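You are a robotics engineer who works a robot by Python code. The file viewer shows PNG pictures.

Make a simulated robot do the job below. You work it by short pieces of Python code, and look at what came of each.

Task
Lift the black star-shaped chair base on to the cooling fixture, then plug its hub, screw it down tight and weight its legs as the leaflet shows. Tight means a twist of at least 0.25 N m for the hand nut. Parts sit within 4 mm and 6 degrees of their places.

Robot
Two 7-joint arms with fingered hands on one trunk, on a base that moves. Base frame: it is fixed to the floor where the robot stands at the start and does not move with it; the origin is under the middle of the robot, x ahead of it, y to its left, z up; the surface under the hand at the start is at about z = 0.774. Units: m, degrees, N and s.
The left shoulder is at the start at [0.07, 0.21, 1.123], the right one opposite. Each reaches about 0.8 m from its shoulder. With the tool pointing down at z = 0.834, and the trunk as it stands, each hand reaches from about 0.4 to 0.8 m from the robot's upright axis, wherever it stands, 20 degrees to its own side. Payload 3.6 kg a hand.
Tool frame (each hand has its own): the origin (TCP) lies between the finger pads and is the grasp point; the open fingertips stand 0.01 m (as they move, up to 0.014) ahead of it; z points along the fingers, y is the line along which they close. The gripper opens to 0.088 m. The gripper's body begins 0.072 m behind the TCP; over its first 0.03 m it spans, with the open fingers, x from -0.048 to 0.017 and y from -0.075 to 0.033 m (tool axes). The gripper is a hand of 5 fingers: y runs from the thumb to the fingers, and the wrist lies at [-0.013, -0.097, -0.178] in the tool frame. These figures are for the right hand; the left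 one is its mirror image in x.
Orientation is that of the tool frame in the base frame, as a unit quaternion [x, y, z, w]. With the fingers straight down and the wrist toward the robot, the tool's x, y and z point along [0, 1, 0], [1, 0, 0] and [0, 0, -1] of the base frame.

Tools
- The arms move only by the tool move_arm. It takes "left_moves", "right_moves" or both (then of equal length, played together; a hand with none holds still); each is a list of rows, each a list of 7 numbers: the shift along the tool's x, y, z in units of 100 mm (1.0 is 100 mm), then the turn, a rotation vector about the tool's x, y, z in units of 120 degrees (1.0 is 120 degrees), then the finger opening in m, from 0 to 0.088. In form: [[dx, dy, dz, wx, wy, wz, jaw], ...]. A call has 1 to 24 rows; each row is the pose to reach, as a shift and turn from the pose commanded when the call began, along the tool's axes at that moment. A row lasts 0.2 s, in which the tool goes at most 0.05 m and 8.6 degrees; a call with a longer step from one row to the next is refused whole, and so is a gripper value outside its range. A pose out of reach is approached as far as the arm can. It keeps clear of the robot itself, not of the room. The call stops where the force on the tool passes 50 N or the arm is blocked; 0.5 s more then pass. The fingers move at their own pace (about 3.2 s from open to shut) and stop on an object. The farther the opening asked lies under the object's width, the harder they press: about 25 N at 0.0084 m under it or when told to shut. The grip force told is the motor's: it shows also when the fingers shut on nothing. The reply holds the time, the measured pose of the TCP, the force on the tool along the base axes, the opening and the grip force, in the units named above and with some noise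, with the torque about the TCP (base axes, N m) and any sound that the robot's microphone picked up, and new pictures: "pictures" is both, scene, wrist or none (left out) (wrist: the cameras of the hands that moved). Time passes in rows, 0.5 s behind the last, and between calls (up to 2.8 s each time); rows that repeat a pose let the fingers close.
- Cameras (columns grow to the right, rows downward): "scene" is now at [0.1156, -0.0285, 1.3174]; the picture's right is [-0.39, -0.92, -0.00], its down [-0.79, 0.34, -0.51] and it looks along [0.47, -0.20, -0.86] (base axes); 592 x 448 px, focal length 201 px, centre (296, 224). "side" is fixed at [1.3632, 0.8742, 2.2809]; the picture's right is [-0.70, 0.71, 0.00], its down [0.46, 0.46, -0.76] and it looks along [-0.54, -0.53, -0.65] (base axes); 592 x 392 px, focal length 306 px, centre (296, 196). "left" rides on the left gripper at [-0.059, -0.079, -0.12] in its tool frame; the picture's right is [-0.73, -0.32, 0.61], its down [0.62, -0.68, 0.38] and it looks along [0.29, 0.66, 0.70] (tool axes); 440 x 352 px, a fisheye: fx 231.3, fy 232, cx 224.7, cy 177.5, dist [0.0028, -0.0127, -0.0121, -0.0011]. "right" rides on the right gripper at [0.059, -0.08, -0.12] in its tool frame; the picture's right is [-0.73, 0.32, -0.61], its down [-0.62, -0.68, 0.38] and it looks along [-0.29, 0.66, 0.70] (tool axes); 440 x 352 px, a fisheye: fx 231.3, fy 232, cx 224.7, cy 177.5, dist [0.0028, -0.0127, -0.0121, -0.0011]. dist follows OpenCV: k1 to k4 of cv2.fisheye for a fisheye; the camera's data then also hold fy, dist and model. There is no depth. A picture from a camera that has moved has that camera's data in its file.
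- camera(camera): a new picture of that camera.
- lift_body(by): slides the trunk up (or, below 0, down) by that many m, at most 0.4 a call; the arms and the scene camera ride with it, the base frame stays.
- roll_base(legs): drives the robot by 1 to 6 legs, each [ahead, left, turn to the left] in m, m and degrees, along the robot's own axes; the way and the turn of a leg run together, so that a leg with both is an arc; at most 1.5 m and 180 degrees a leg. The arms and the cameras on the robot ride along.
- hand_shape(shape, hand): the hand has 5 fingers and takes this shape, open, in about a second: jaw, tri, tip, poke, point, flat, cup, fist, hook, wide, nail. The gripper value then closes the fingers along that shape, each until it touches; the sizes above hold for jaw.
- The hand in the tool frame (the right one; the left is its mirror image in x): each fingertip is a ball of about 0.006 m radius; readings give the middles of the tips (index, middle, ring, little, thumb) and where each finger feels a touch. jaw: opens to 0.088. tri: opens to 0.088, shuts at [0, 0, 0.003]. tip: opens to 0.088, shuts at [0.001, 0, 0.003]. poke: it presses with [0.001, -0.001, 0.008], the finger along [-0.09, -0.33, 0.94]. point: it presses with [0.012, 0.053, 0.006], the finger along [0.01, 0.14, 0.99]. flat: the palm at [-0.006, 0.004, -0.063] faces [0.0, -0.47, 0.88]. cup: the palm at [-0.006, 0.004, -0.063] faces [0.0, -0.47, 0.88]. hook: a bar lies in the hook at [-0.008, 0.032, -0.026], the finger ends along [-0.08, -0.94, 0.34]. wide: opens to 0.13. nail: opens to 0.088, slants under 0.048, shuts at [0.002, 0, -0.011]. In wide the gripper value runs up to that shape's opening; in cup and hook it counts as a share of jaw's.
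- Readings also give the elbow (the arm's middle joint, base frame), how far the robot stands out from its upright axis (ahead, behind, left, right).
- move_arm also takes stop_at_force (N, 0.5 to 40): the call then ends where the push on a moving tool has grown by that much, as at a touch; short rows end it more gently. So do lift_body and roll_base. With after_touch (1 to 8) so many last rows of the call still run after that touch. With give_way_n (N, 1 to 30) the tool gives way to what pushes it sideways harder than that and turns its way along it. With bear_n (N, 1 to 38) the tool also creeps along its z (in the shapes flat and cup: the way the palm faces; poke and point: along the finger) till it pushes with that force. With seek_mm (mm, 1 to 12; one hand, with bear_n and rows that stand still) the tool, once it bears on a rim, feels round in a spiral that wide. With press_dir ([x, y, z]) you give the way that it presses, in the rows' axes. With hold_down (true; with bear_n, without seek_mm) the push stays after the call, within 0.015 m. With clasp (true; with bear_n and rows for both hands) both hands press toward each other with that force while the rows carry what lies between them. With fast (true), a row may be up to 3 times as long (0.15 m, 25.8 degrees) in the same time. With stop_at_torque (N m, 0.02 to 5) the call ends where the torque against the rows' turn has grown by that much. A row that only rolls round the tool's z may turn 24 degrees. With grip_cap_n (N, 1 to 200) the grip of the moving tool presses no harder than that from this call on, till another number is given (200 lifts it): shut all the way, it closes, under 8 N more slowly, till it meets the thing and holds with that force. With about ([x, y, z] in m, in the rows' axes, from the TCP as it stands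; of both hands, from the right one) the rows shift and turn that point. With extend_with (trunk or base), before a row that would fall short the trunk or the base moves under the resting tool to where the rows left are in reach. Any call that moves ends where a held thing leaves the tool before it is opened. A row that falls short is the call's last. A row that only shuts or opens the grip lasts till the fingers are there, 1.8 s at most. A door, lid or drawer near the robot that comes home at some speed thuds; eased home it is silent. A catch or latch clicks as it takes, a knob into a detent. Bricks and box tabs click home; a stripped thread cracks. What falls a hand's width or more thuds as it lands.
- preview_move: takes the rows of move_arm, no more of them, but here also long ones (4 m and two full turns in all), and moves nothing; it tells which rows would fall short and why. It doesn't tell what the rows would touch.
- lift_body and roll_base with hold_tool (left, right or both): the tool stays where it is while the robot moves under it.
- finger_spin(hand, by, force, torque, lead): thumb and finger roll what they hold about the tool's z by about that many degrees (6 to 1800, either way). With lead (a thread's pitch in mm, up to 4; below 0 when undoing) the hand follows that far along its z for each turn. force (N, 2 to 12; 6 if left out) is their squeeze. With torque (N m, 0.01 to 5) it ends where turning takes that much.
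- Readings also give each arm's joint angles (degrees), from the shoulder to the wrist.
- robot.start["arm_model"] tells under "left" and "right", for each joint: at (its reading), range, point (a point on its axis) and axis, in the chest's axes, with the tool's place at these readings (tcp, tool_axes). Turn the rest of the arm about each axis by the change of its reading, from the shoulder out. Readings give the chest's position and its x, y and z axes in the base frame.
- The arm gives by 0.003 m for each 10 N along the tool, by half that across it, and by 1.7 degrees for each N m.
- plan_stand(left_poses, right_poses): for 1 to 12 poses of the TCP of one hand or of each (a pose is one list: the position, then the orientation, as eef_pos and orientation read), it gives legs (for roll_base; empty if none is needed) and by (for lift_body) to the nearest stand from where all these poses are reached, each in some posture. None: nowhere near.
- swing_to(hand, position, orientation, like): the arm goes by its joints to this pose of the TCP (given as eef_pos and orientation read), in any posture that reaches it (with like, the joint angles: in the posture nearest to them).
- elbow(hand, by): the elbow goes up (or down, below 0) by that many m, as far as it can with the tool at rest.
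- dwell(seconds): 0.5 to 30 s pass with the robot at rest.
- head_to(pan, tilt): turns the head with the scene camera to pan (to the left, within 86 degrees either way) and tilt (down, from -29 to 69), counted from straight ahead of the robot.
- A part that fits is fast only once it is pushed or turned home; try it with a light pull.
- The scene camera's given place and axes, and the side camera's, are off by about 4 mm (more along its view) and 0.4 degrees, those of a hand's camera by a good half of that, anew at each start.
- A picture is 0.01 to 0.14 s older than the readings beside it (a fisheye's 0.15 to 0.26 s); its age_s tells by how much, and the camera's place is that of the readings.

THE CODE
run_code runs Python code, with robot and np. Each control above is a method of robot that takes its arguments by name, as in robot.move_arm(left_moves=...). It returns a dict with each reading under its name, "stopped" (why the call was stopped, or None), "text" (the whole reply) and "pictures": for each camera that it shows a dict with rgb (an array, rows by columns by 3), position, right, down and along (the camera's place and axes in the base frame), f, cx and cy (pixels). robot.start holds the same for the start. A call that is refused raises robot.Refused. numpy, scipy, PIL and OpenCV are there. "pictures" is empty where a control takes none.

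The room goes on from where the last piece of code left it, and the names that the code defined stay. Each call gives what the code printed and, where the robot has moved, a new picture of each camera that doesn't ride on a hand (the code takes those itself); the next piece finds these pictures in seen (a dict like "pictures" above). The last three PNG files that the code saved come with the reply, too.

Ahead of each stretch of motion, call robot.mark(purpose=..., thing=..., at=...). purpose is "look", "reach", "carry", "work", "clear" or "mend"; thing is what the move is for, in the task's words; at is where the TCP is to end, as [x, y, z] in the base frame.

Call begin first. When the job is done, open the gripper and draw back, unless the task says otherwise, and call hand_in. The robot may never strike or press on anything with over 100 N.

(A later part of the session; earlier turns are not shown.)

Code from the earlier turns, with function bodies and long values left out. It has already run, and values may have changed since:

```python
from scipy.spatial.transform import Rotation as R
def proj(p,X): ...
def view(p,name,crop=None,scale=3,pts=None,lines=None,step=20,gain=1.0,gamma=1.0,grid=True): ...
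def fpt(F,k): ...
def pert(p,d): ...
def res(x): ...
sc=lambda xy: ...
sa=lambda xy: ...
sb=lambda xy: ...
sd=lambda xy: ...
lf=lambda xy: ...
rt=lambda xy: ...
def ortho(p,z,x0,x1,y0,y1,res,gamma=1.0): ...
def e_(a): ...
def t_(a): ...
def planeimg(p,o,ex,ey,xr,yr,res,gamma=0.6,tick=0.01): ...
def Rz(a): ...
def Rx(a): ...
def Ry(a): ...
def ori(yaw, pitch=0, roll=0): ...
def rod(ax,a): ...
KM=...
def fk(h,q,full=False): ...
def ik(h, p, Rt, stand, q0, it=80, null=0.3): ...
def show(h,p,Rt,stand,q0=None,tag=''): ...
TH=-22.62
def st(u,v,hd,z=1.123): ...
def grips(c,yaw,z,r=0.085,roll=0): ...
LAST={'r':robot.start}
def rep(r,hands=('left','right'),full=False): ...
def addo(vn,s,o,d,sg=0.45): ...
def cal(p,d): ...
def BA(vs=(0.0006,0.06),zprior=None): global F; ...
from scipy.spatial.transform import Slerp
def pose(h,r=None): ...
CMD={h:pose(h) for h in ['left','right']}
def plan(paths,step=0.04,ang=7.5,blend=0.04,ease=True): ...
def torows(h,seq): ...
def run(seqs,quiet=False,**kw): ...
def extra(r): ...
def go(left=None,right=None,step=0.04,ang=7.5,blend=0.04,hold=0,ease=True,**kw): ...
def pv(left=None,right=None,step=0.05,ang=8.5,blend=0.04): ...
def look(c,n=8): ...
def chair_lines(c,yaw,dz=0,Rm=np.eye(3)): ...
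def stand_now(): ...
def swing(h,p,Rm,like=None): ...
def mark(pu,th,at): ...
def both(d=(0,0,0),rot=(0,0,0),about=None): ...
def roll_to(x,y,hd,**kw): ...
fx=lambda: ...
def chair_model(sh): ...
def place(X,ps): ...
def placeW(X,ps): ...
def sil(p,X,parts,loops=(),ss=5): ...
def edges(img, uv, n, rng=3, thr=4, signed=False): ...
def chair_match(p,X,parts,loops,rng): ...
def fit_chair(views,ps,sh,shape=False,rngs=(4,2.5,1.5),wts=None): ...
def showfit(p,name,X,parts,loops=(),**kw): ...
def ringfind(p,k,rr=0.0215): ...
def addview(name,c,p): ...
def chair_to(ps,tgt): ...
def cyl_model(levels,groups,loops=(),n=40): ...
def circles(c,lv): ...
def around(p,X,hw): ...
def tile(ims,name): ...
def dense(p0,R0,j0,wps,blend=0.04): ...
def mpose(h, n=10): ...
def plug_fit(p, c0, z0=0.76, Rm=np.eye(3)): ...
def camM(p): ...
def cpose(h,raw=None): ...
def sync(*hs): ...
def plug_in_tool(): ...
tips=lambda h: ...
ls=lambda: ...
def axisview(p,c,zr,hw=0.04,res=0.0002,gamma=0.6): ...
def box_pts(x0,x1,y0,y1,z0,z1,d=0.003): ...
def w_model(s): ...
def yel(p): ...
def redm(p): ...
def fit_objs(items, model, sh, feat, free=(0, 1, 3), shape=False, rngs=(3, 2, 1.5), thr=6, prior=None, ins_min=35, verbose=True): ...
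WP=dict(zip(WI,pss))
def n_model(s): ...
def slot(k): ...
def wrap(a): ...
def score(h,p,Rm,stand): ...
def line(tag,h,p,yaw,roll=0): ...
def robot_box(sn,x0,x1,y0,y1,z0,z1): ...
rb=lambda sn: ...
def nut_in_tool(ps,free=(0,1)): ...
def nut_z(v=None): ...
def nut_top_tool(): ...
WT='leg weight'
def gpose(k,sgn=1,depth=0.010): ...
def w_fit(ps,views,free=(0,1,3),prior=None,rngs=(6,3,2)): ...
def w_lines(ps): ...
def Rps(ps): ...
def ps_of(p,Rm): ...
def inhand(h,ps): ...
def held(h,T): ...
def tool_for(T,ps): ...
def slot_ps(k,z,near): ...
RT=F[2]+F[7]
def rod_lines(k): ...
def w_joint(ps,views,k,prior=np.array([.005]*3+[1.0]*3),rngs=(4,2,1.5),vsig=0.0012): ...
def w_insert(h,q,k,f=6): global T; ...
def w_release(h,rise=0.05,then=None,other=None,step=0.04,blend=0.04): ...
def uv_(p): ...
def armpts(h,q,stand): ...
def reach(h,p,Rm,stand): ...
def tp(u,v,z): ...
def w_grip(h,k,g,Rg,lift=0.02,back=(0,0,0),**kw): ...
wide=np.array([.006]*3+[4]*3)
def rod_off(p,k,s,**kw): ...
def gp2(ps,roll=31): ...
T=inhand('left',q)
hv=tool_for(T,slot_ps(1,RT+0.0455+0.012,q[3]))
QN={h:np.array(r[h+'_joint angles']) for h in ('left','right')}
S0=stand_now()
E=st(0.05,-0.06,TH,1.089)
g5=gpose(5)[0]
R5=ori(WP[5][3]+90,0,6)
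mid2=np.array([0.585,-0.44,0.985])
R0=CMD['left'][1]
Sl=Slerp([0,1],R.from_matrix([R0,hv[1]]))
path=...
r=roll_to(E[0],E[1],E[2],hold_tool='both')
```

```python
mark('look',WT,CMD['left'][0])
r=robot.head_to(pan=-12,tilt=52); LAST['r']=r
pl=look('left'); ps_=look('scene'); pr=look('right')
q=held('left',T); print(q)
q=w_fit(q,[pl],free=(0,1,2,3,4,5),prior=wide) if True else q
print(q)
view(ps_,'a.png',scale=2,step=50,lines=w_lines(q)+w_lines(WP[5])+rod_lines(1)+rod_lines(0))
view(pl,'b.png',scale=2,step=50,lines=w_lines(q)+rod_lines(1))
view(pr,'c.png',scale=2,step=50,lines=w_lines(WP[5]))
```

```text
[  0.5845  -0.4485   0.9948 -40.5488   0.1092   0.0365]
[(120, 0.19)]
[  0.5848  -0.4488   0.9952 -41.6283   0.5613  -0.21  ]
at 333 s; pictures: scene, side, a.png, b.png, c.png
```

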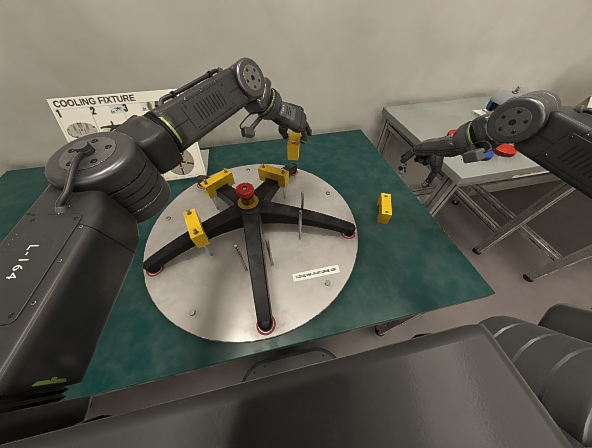

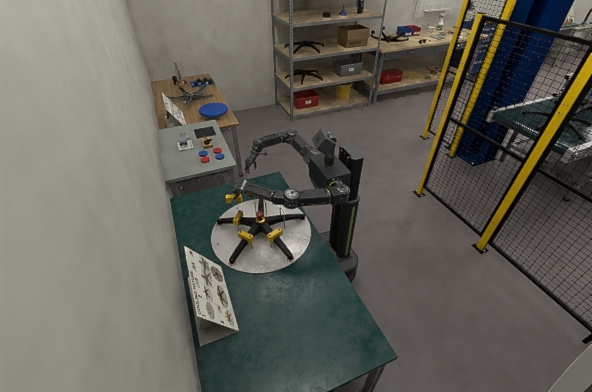

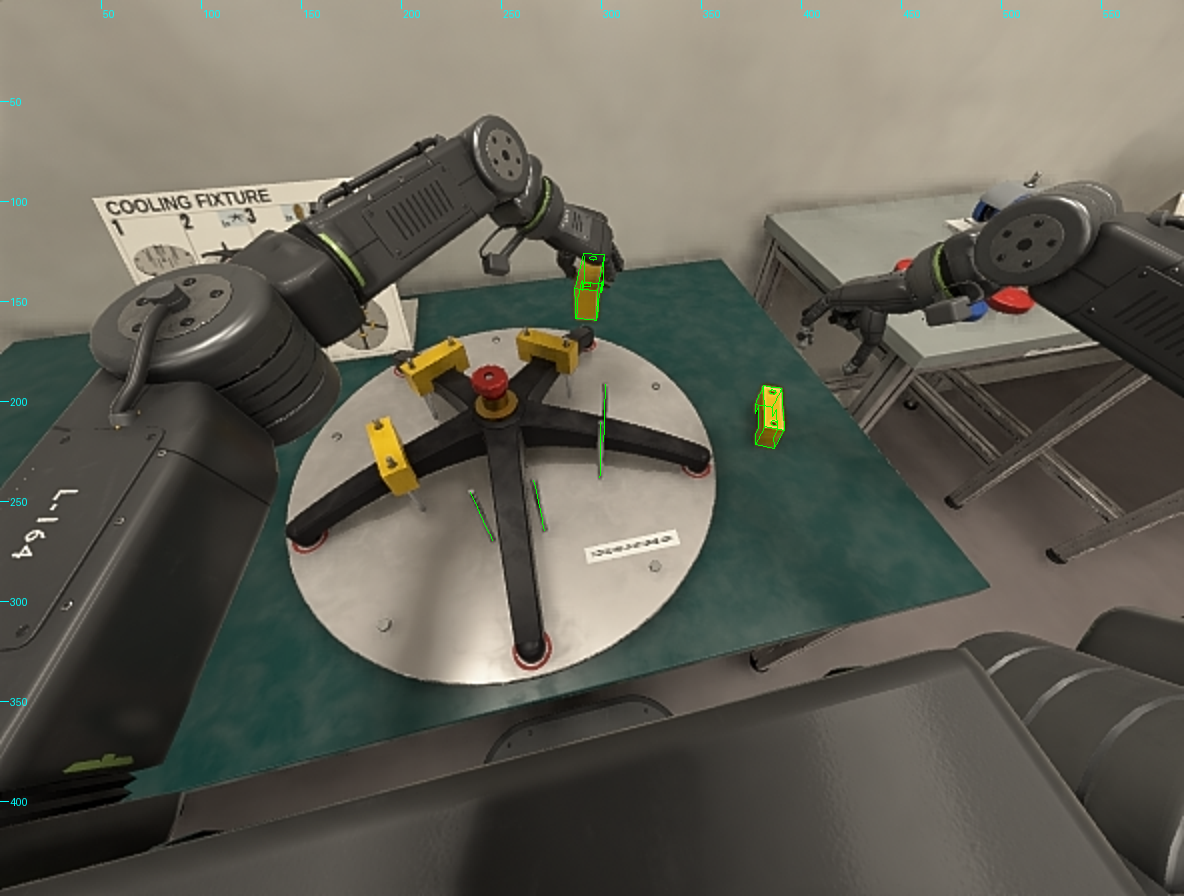

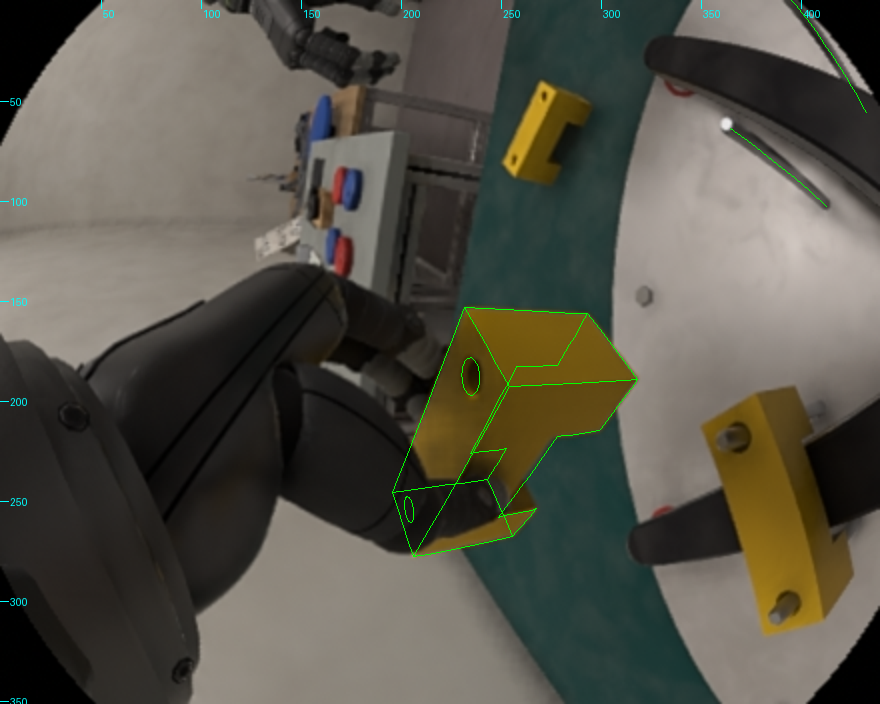

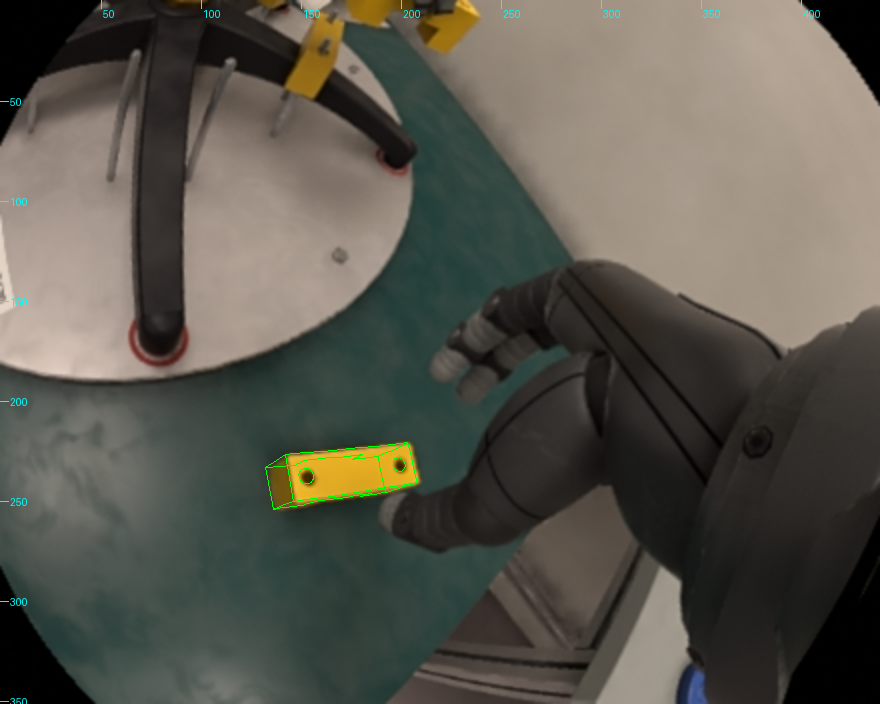

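```python
T=inhand('left',q); hv=tool_for(T,slot_ps(1,RT+0.0455+0.012,q[3]))
WP[5]=w_fit(WP[5],[pr]); print(WP[5])
g5=gpose(5)[0]; R5=ori(WP[5][3]+90,0,6)
pL=[(hv[0]+[0.01,-0.005,0.025],hv[1]),hv]; pR=[(g5+[0,0,0.07],R5,0.046),(g5+[0,0,0.03],R5,0.046)]
r=pv(left=pL,right=pR,step=0.033)
if 'short' not in r['text']:
    mark('carry',WT,hv[0])
    r=go(left=pL,right=pR,step=0.03,blend=0.02)
    pl=look('left'); ps_=look('scene')
    q=w_joint(held('left',T),[pl,ps_],1,prior=wide,rngs=(6,3,2))
    view(pl,'b.png',scale=2.5,step=50,lines=w_lines(q)+rod_lines(1))
    view(ps_,'a.png',around(ps_,q[:3]-[0,0,0.05],50),scale=8,lines=w_lines(q)+rod_lines(1))
```

```text
[(129, 0.29)]
[  0.3454  -0.6484   0.8069 -47.8678   0.       0.    ]
7 rows: every row is in reach
left fingertips at the last pose, as now bent (base frame): [[0.425, -0.377, 0.941], [0.435, -0.385, 0.949], [0.434, -0.355, 1.005], [0.439, -0.359, 1.014], [0.454, -0.352, 0.946]]
right fingertips at the last pose, as now bent (base frame): [[0.364, -0.622, 0.826], [0.373, -0.632, 0.824], [0.359, -0.67, 0.873], [0.365, -0.679, 0.877], [0.324, -0.667, 0.826]]
   left err mm [ 1.   1.7 -0.8] deg [ 0.   -0.14 -0.16]
   right err mm [-0.4  0.1  0.5] deg [-0.02  0.03 -0.13]
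t 336.2 stopped None base [0.0293, -0.0744, -23.3] chest z 1.0892
  left [ 0.441  -0.3655  0.9477] ypr [-131.    -0.2   32.1] F [-0.1, -0.5, -6.8] T [0.03, -0.03, 0.01] open 0.0217 grip 21.8 q [ 106.   20. -106.  103.   92.  -30.  -33.]
  right [ 0.345  -0.6483  0.8274] ypr [42. -0.  6.] F [0.7, 0.1, -0.8] T [-0.02, 0.05, 0.01] open 0.0456 grip 0.1 q [  96.   65. -117.   68.  141.  -65.  -78.]
    left_touch : [[-0.0074, 0.0132, 0.0025], [0.0076, 0.0147, 0.0033], None, None, [-0.0001, -0.0162, 0.0026]]
    left joints allow a turn about the tool's z of : [120.0, 0.0]
    right joints allow a turn about the tool's z of : [160.0, -20.0]
rod offsets mm [[(np.float64(1.7), 20.7), (np.float64(0.7), 23.1)], [(np.float64(0.4), 23.4), (np.float64(-4.7), 0.0)]]
[(100, 0.23, array([-1.3,  0.2,  0.4])), (112, 0.4, array([-0.2, -0.2, -0.4]))]
pose [  0.4436  -0.3657   0.9576 -40.5286  -0.1774  -0.8734] foot centre off mm [3.4 3.1] top off [2.7 3.2] yaw off 0.18
at 336 s; pictures: scene, side, b.png, a.png
```

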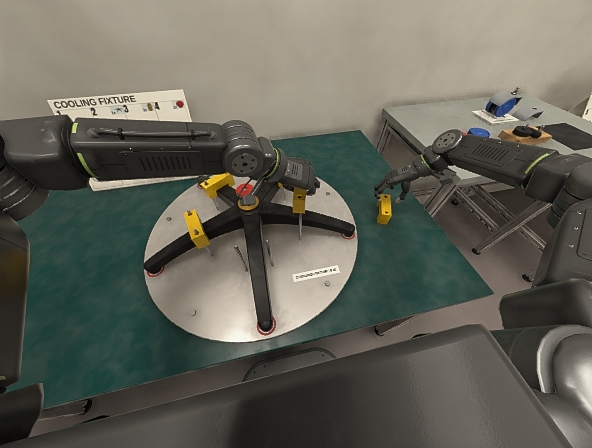

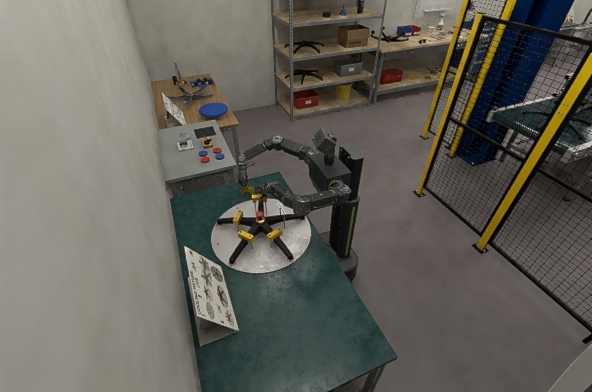

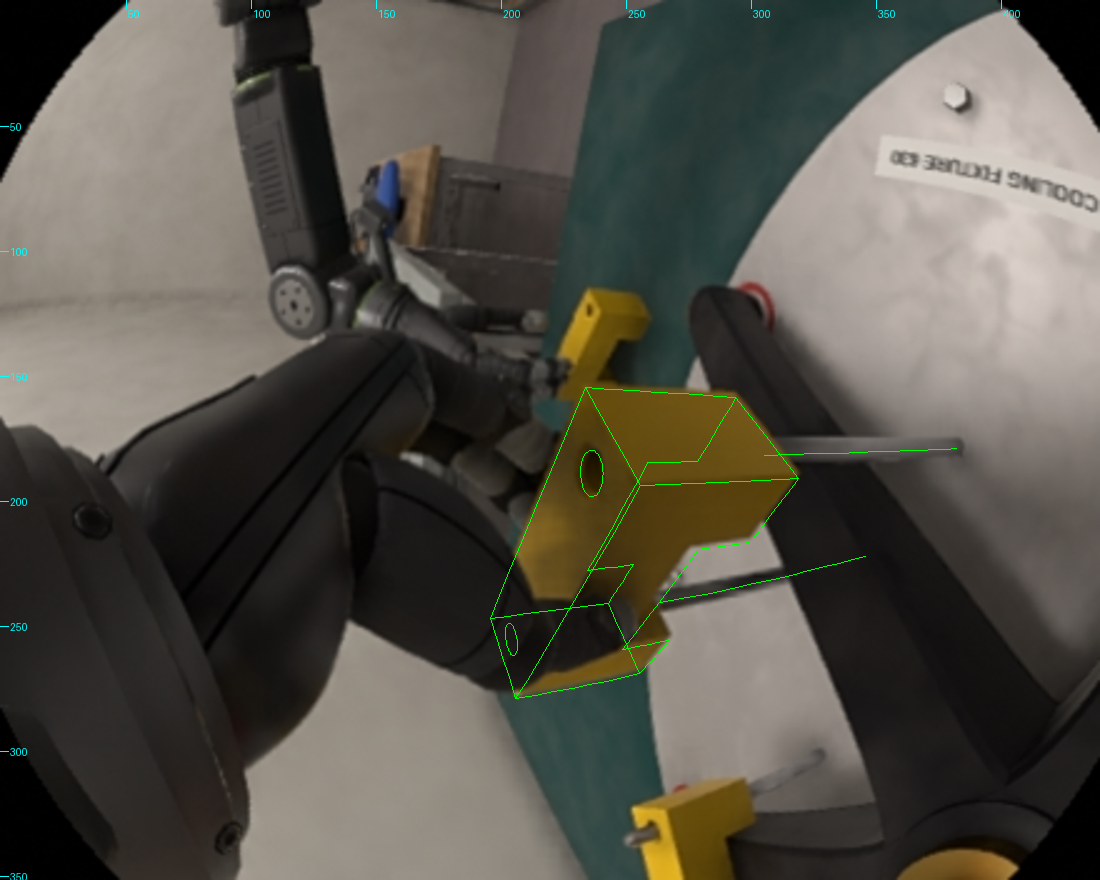

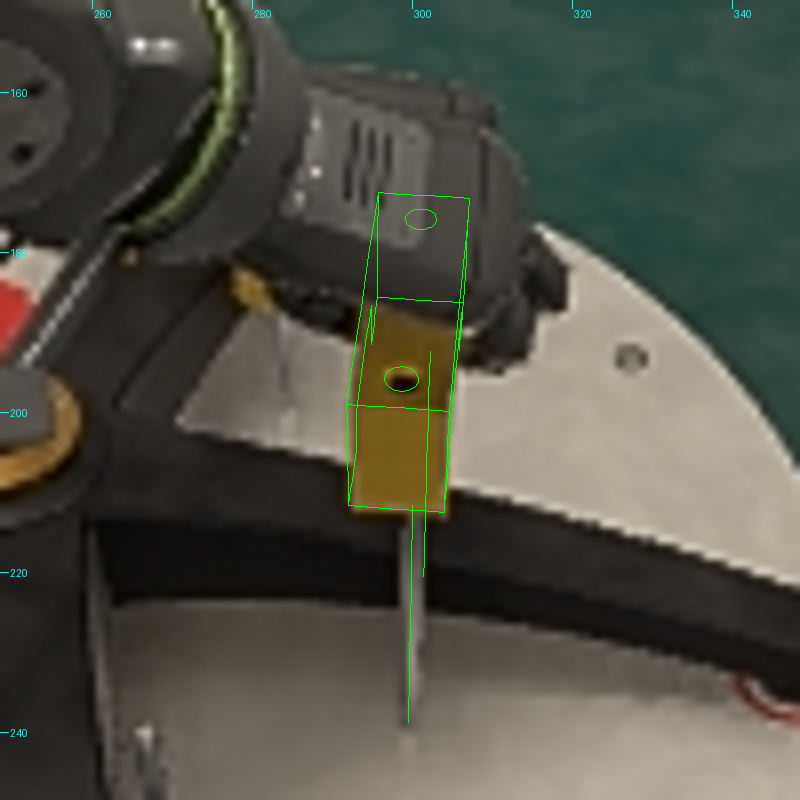

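```python
pr=look('right')
view(pr,'c.png',scale=2.5,step=50,lines=w_lines(q)+rod_lines(1)+w_lines(WP[5]))
print(proj(pr,q[:3]))
```

```text
[[250.3713 -40.2293]]
at 336 s; pictures: c.png
```

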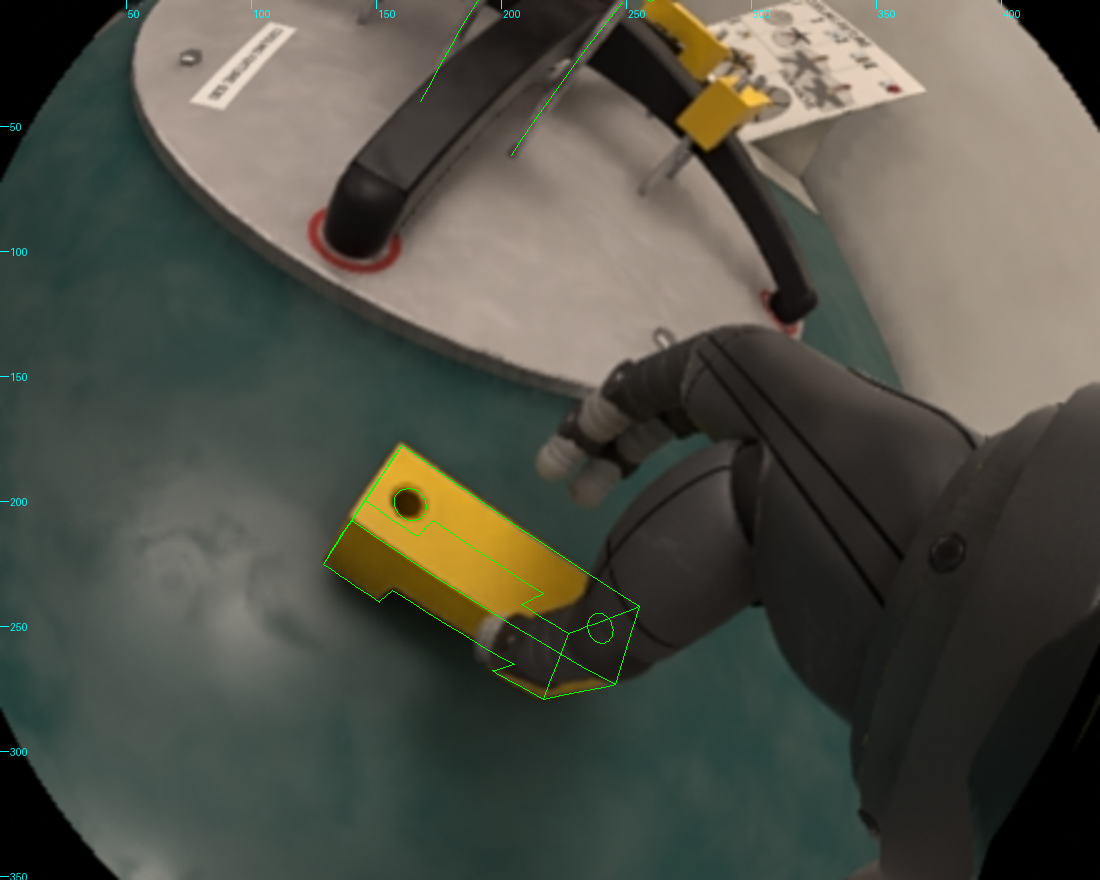

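```python
q=w_insert('left',q,1)
pl=look('left'); ps_=look('scene')
view(pl,'b.png',scale=2,step=50,lines=w_lines(q)+rod_lines(1))
view(ps_,'a.png',around(ps_,q[:3]-[0,0,0.03],50),scale=6)
```

```text
t 340.2 stopped stopped in row 18 (left hand): the force on the tool changed by as much as was asked; the commanded pose now lies on the row's line, as far along as the tool got base [0.0293, -0.0744, -23.3] chest z 1.0863
  left [ 0.4375 -0.369   0.8784] ypr [-130.9    0.3   31.4] F [0.3, -0.6, -3.1] T [-0.01, -0.02, 0.06] open 0.0213 grip 21.6 q [ 100.   18. -111.  101.   82.  -24.  -27.]
    left_touch : [[-0.0088, 0.0143, 0.003], [0.0076, 0.0139, 0.0027], None, None, [0.0002, -0.0161, 0.0021]]
    left joints allow a turn about the tool's z of : [130.0, 0.0]
    stopped in row 18 (left hand) : the force on the tool changed by as much as was asked; the commanded pose now lies on the row's line, as far along as the tool got
weight now [  0.4394  -0.3696   0.8871 -40.4389  -0.26    -0.0926]
at 340 s; pictures: scene, side, b.png, a.png
```

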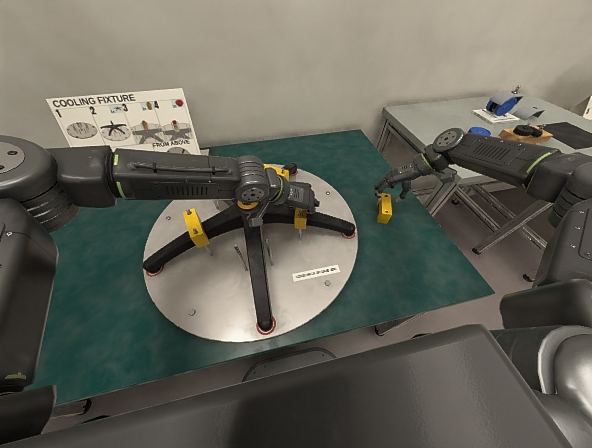

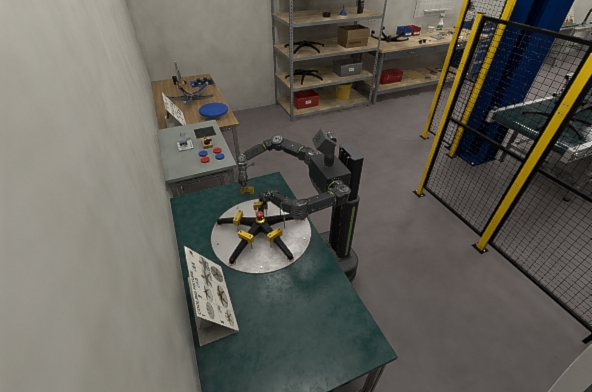

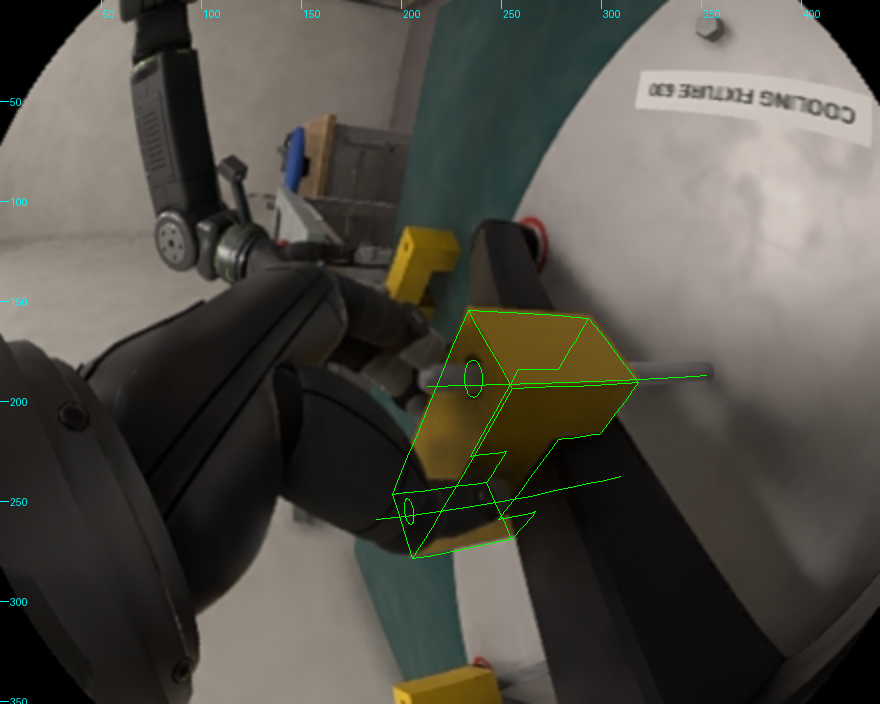

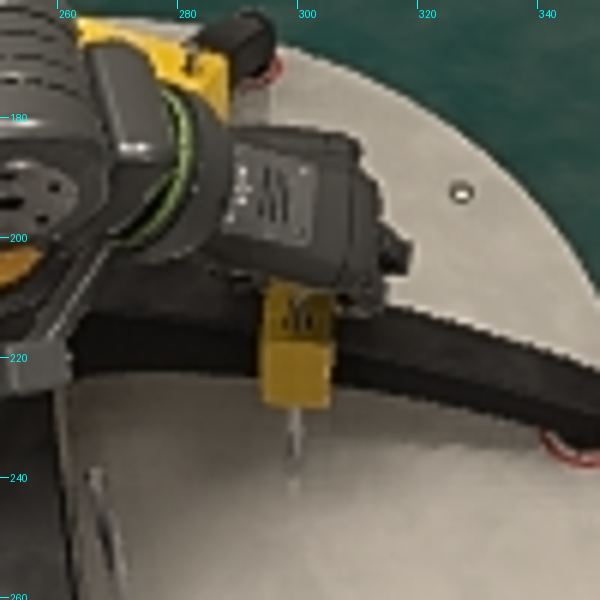

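```python
r=w_release('left')
QN={h:np.array(r[h+'_joint angles']) for h in ('left','right')}; S=stand_now()
pl=look('left'); p0,R0=cpose('left')
def camat(p,Rm):
    c=dict(pl); D=Rm@R0.T
    c['position']=p+D@(pl['position']-p0)
    for k in ('right','down','along'): c[k]=D@pl[k]
    return c
s0=slot(0)[0]+[0,0,0.92]
for p in ([0.50,0.05,0.99],[0.52,0.10,0.99],[0.46,0.08,0.99]):
  for yw,ro in ((-100,31),(-85,31),(-70,20)):
    Rm=ori(yw,0,ro); show('left',np.array(p),Rm,S,QN['left'],str((p,yw,ro,proj(camat(np.array(p),Rm),s0).round())))
print(slot_ps(0,0.9,WP[5][3]))
show('right',slot(0)[0]+[0,0,0.95],ori(-22.7,0,6),S,QN['right'],'hover');show('right',slot(0)[0]+[0,0,0.877],ori(-22.7,0,6),S,QN['right'],'down')
```

```text
t 342.9 stopped None base [0.0293, -0.0744, -23.3] chest z 1.0864
  left [ 0.4372 -0.3691  0.9274] ypr [-131.     0.3   31.4] F [0.3, 0.2, 0.0] T [-0.03, 0.01, 0.02] open 0.046 grip 0.0 q [ 104.   19. -106.  102.   90.  -29.  -31.]
    left joints allow a turn about the tool's z of : [120.0, 0.0]
([0.5, 0.05, 0.99], -100, 31, array([[225.,  54.]])) left [ 95. 102. -80. 136. 107. -55. -54.] err 0.000 margin 8 elbow [0.26 0.39 1.09]
([0.5, 0.05, 0.99], -85, 31, array([[245.,  17.]])) left [ 94. 102. -78. 143.  90. -55. -28.] err 0.000 margin 1 elbow [0.26 0.39 1.09]
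([0.5, 0.05, 0.99], -70, 20, array([[289.,   3.]])) left [ 92.  97. -73. 141.  88. -64.  -6.] err 0.000 margin 3 elbow [0.29 0.38 1.09]
([0.52, 0.1, 0.99], -100, 31, array([[217.,  41.]])) left [ 93. 107. -79. 129. 115. -58. -69.] err 0.000 margin 15 elbow [0.24 0.4  1.09]
([0.52, 0.1, 0.99], -85, 31, array([[238.,   0.]])) left [ 92. 109. -77. 136. 100. -54. -44.] err 0.000 margin 8 elbow [0.23 0.4  1.09]
([0.52, 0.1, 0.99], -70, 20, array([[285., -17.]])) left [ 84. 105. -68. 134.  96. -60. -21.] err 0.000 margin 10 elbow [0.25 0.39 1.1 ]
([0.46, 0.08, 0.99], -100, 31, array([[212.,  75.]])) left [ 93. 114. -77. 142. 114. -56. -61.] err 0.000 margin 2 elbow [0.2  0.4  1.09]
([0.46, 0.08, 0.99], -85, 31, array([[228.,  36.]])) left [ 91. 115. -73. 144.  99. -53. -36.] err 0.040 margin 0 elbow [0.19 0.4  1.09]
([0.46, 0.08, 0.99], -70, 20, array([[264.,  14.]])) left [ 79. 111. -61. 144.  96. -58. -12.] err 0.025 margin 0 elbow [0.22 0.4  1.12]
[   0.4004   -0.1974    0.9    -112.7097    0.        0.    ]
hover right [ 130.   12. -115.  129.   74.  -65.  123.] err 0.000 margin 15 elbow [ 0.22 -0.42  1.27]
down right [ 118.    9. -120.  129.   59.  -69.  131.] err 0.000 margin 12 elbow [ 0.26 -0.42  1.22]
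at 343 s; pictures: scene, side
```

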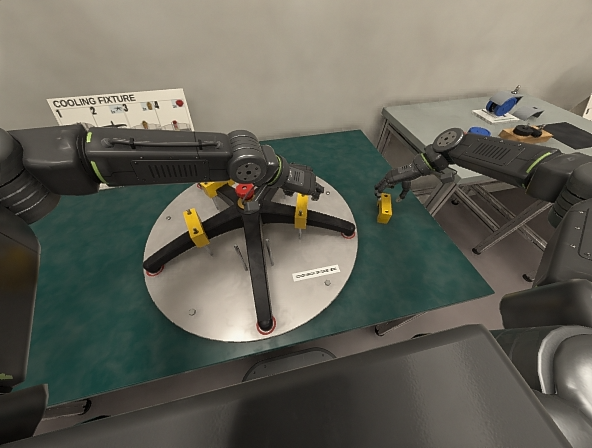

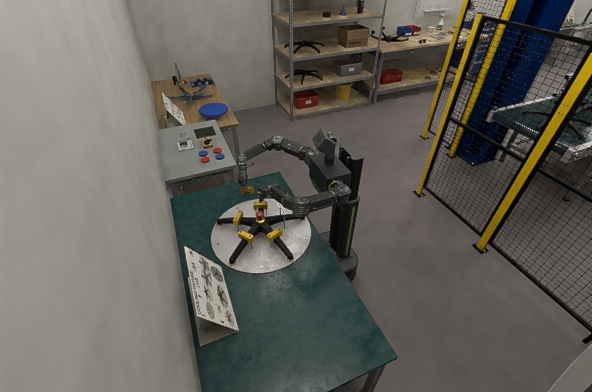

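```python
R0=CMD['left'][1]
pL=[(np.array([0.445,-0.355,0.99]),R0),(np.array([0.52,-0.12,1.0]),ori(-115,0,31)),(np.array([0.52,0.10,0.99]),ori(-102,0,31))]
r=pv(left=pL)
if 'short' not in r['text']:
    mark('clear',WT,pL[-1][0]); r=go(left=pL,step=0.045,blend=0.04)
    if not r['stopped']:
        WP[5]=w_fit(WP[5],[look('right')]); print(WP[5])
        ok=w_grip('right',5,gpose(5)[0],ori(WP[5][3]+90,0,6)); print(ok)
        pr=look('right'); q=w_fit(WP[5]+np.array([0,0,0.02*ok,0,0,0]),[pr],free=(0,1,2,3,4,5),prior=wide,rngs=(6,3,2)); print(q)
        view(pr,'c.png',scale=2,step=50,lines=w_lines(q))
```

```text
11 rows: every row is in reach
left fingertips at the last pose, as now bent (base frame): [[0.512, 0.071, 0.981], [0.523, 0.068, 0.989], [0.517, 0.105, 1.039], [0.523, 0.105, 1.049], [0.53, 0.127, 0.986]]
   left err mm [ 0.7 -4.3 -1.8] deg [-0.06  0.33 -0.53]
t 346.9 stopped None base [0.0293, -0.0744, -23.3] chest z 1.0873
  left [0.5207 0.0957 0.9882] ypr [-102.5    0.1   30.7] F [-0.3, -0.1, 0.0] T [0.02, 0.0, -0.01] open 0.046 grip 0.0 q [ 120.  106. -102.  128.  112.  -65.  -67.]
    left joints allow a turn about the tool's z of : [30.0, -50.0]
[(122, 0.24)]
[  0.3451  -0.6479   0.8069 -48.2382   0.       0.    ]
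t 349.8 stopped None base [0.0293, -0.0744, -23.3] chest z 1.0864
  right [ 0.346  -0.6504  0.7981] ypr [42. -0.  6.] F [0.1, 0.0, 0.5] T [-0.02, 0.03, -0.03] open 0.0443 grip 0.0 q [  90.   64. -113.   64.  141.  -64.  -81.]
    right joints allow a turn about the tool's z of : [50.0, -20.0]
[(76, 0.23)]
weight from tool (along, across, up) [-0.0013  0.0007  0.0011] [  0.3443  -0.6474   0.8069 -47.1405   0.       0.    ]
t 351.6 stopped None base [0.0293, -0.0743, -23.3] chest z 1.0864
  right [ 0.3461 -0.6488  0.798 ] ypr [42. -0.  6.] F [0.2, 2.0, 0.5] T [0.04, 0.01, 0.07] open 0.0214 grip 21.8 q [  90.   64. -113.   65.  141.  -64.  -81.]
    left_mean force : [-0.01, -0.21, 0.19]
    right_mean force : [0.67, 0.77, 0.09]
    right_touch : [[0.0068, 0.0147, 0.0025], [-0.0078, 0.015, 0.0037], None, None, [0.0, -0.0149, 0.0021]]
    right joints allow a turn about the tool's z of : [50.0, -20.0]
t 353.1 stopped None base [0.0293, -0.0744, -23.3] chest z 1.0862
  right [ 0.3452 -0.6507  0.8164] ypr [42.  -0.1  5.9] F [-0.1, 0.6, -6.1] T [0.03, -0.02, 0.02] open 0.0209 grip 21.7 q [  92.   65. -112.   66.  139.  -65.  -78.]
    right_touch : [[0.0075, 0.0133, 0.0045], [-0.0077, 0.0146, 0.0047], None, None, [0.0005, -0.0163, 0.002]]
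    right joints allow a turn about the tool's z of : [160.0, -20.0]
True
[(101, 0.18)]
[  0.3448  -0.6486   0.8232 -49.0196  -1.7504  -0.5383]
at 353 s; pictures: scene, side, c.png
```

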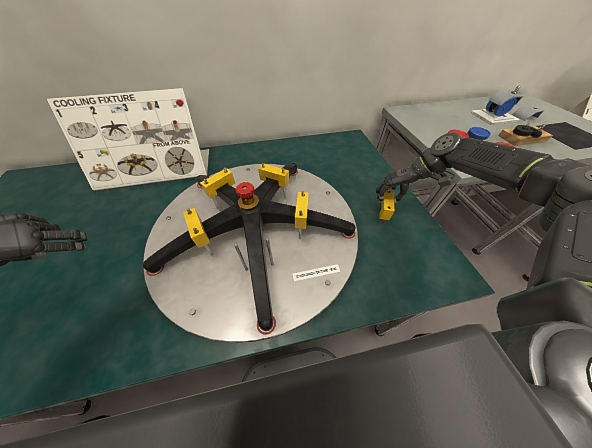

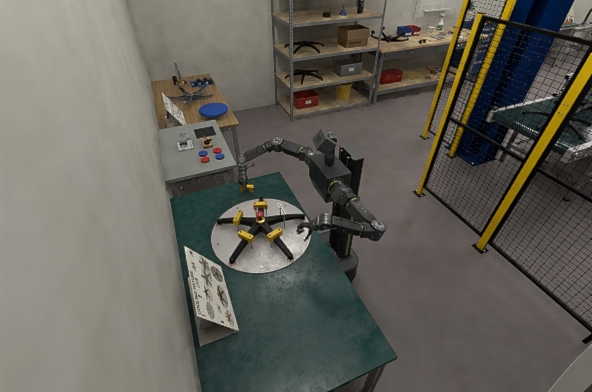

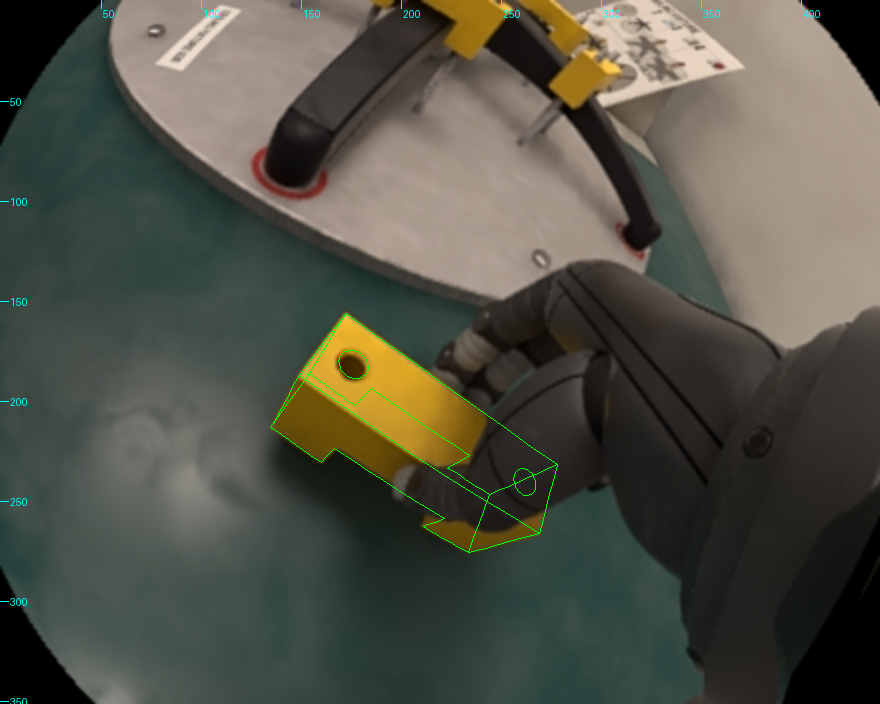

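```python
T=inhand('right',q); hv=tool_for(T,slot_ps(0,RT+0.0455+0.012,q[3])); print(hv)
R0=CMD['right'][1]; Sl=Slerp([0,1],R.from_matrix([R0,hv[1]]))
pR=[(np.array([0.355,-0.615,0.93]),Sl(0.22).as_matrix()),(np.array([0.385,-0.46,0.975]),Sl(0.55).as_matrix()),(hv[0]+[0,-0.008,0.026],hv[1]),hv]
r=pv(right=pR,step=0.033,blend=0.03)
if 'short' not in r['text']:
    mark('carry',WT,hv[0]); r=go(right=pR,step=0.033,blend=0.03)
    pr=look('right'); ps_=look('scene'); pl=look('left')
    q=w_joint(held('right',T),[pr,ps_,pl],0,prior=wide,rngs=(6,3,2))
    view(pr,'b.png',scale=2.5,step=50,lines=w_lines(q)+rod_lines(0))
    view(ps_,'a.png',around(ps_,q[:3]-[0,0,0.05],50),scale=7,lines=w_lines(q)+rod_lines(0))
    view(pl,'c.png',around(pl,q[:3]-[0,0,0.05],60),scale=6,lines=w_lines(q)+rod_lines(0))
```

```text
(array([ 0.4002, -0.1979,  0.9501]), array([[ 0.3654,  0.929 ,  0.0591],
       [ 0.9212, -0.37  ,  0.1202],
       [ 0.1335,  0.0105, -0.991 ]]))
17 rows: every row is in reach
right fingertips at the last pose, as now bent (base frame): [[0.418, -0.199, 0.948], [0.412, -0.213, 0.946], [0.383, -0.224, 1.001], [0.378, -0.233, 1.005], [0.381, -0.192, 0.947]]
   right err mm [-0.2 -0.4 -0.3] deg [0.29 0.08 0.54]
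t 357.4 stopped None base [0.0293, -0.0744, -23.3] chest z 1.0875
  right [ 0.4    -0.1983  0.9498] ypr [-21.2   0.4   7.9] F [0.7, 0.5, -6.8] T [0.01, -0.03, 0.03] open 0.02 grip 22.5 q [ 128.   16. -114.  132.   70.  -66.  123.]
    right_touch : [[0.0058, 0.0141, 0.0023], [-0.0077, 0.0137, 0.0033], None, None, [-0.0004, -0.0171, 0.0019]]
    right joints allow a turn about the tool's z of : [100.0, -60.0]
rod offsets mm [[(np.float64(2.6), 20.6), (np.float64(2.9), 15.9)], [(np.float64(0.2), 28.0), (np.float64(-0.3), 23.4)], [(np.float64(1.0), 24.1), (np.float64(0.7), 11.8)]]
[(98, 0.2, array([-2.3, -1.6, -0.7])), (105, 0.24, array([ 0.6, -0.1, -0.8])), (100, 0.21, array([-0.9, -0.7,  1.5]))]
pose [   0.4009   -0.1974    0.9568 -111.7734    1.4375   -0.4876] foot centre off mm [0.8 1.1] top off [0.4 0. ] yaw off 0.94
at 357 s; pictures: scene, side, b.png, a.png, c.png
```

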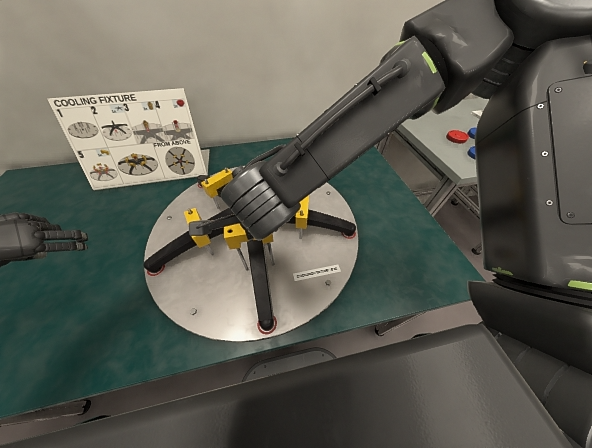

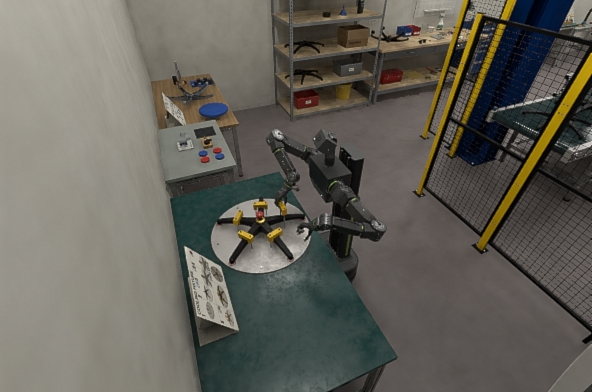

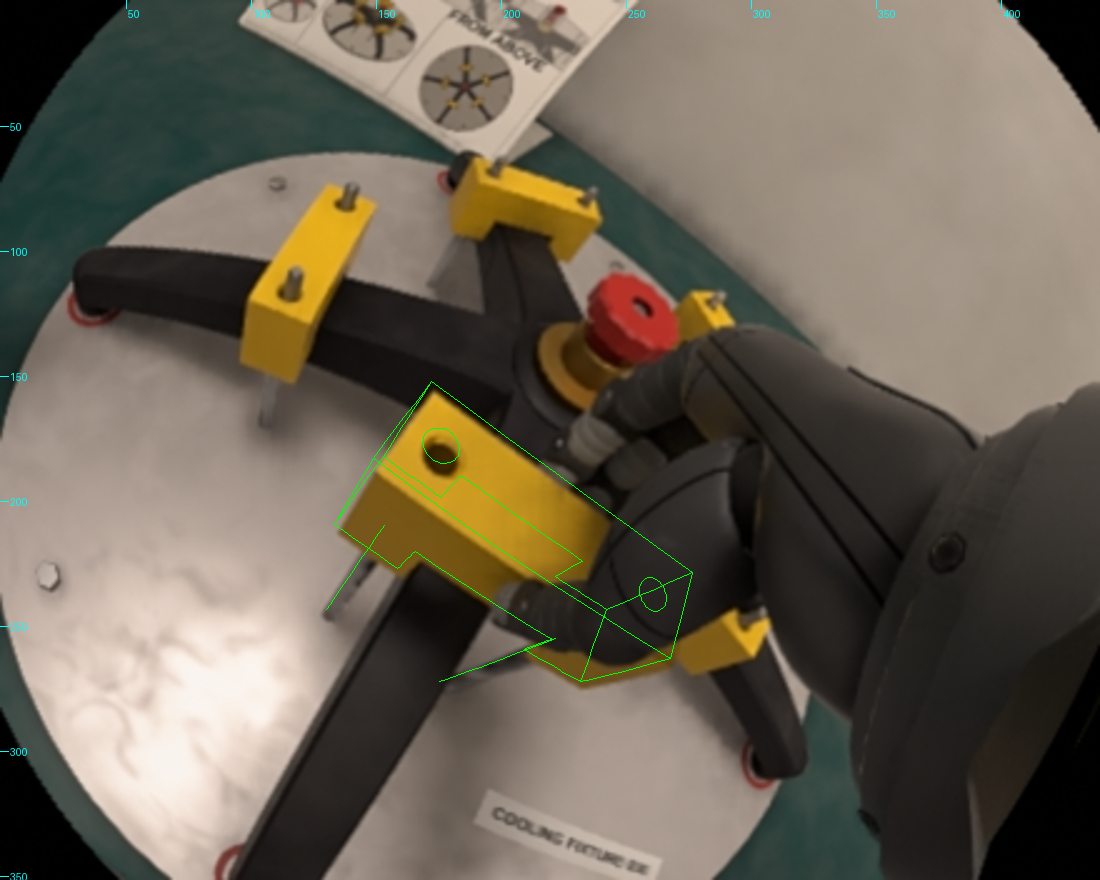

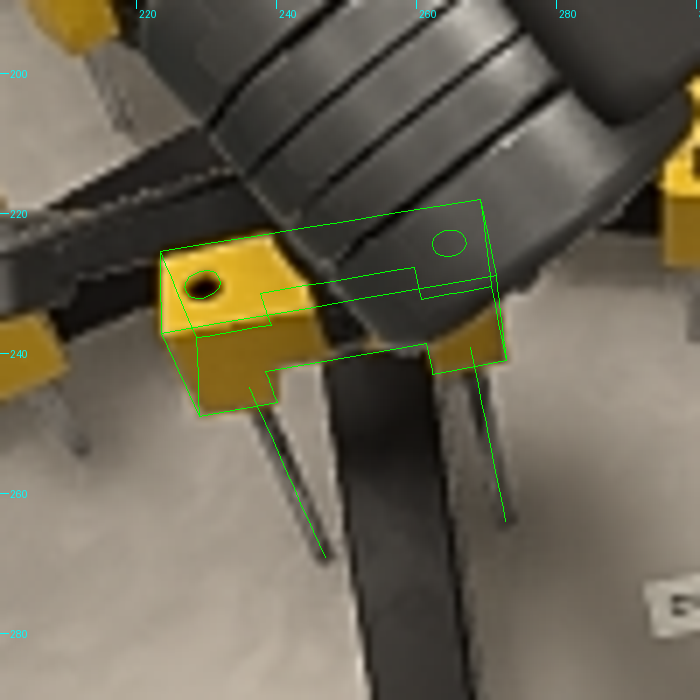

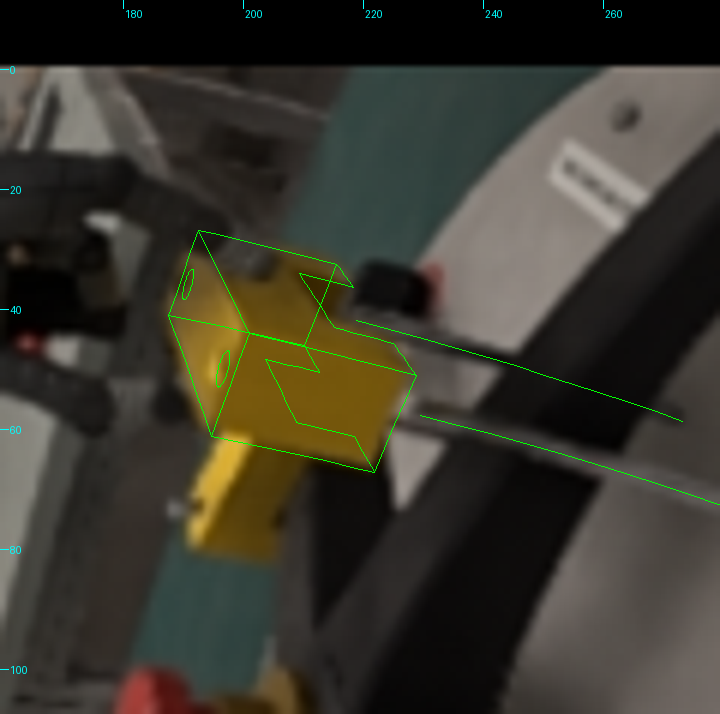

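```python
q=w_insert('right',q,0)
pr=look('right'); ps_=look('scene')
view(pr,'b.png',scale=2,step=50)
view(ps_,'a.png',around(ps_,q[:3]-[0,0,0.03],50),scale=6)
```

```text
t 361.5 stopped stopped in row 18 (right hand): the force on the tool changed by as much as was asked; the commanded pose now lies on the row's line, as far along as the tool got base [0.0293, -0.0744, -23.3] chest z 1.0874
  right [ 0.3988 -0.1994  0.8798] ypr [-22.3   0.6   6.4] F [0.6, 1.3, -6.2] T [-0.03, 0.02, -0.01] open 0.0201 grip 21.7 q [ 120.   10. -120.  131.   58.  -68.  132.]
    right_touch : [[0.0058, 0.0147, 0.003], [-0.0069, 0.0136, 0.0041], None, None, [-0.0012, -0.0154, 0.0019]]
    right joints allow a turn about the tool's z of : [90.0, -360.0]
    stopped in row 18 (right hand) : the force on the tool changed by as much as was asked; the commanded pose now lies on the row's line, as far along as the tool got
weight now [   0.4008   -0.1963    0.8874 -112.8186    0.1863   -0.1602]
at 362 s; pictures: scene, side, b.png, a.png
```

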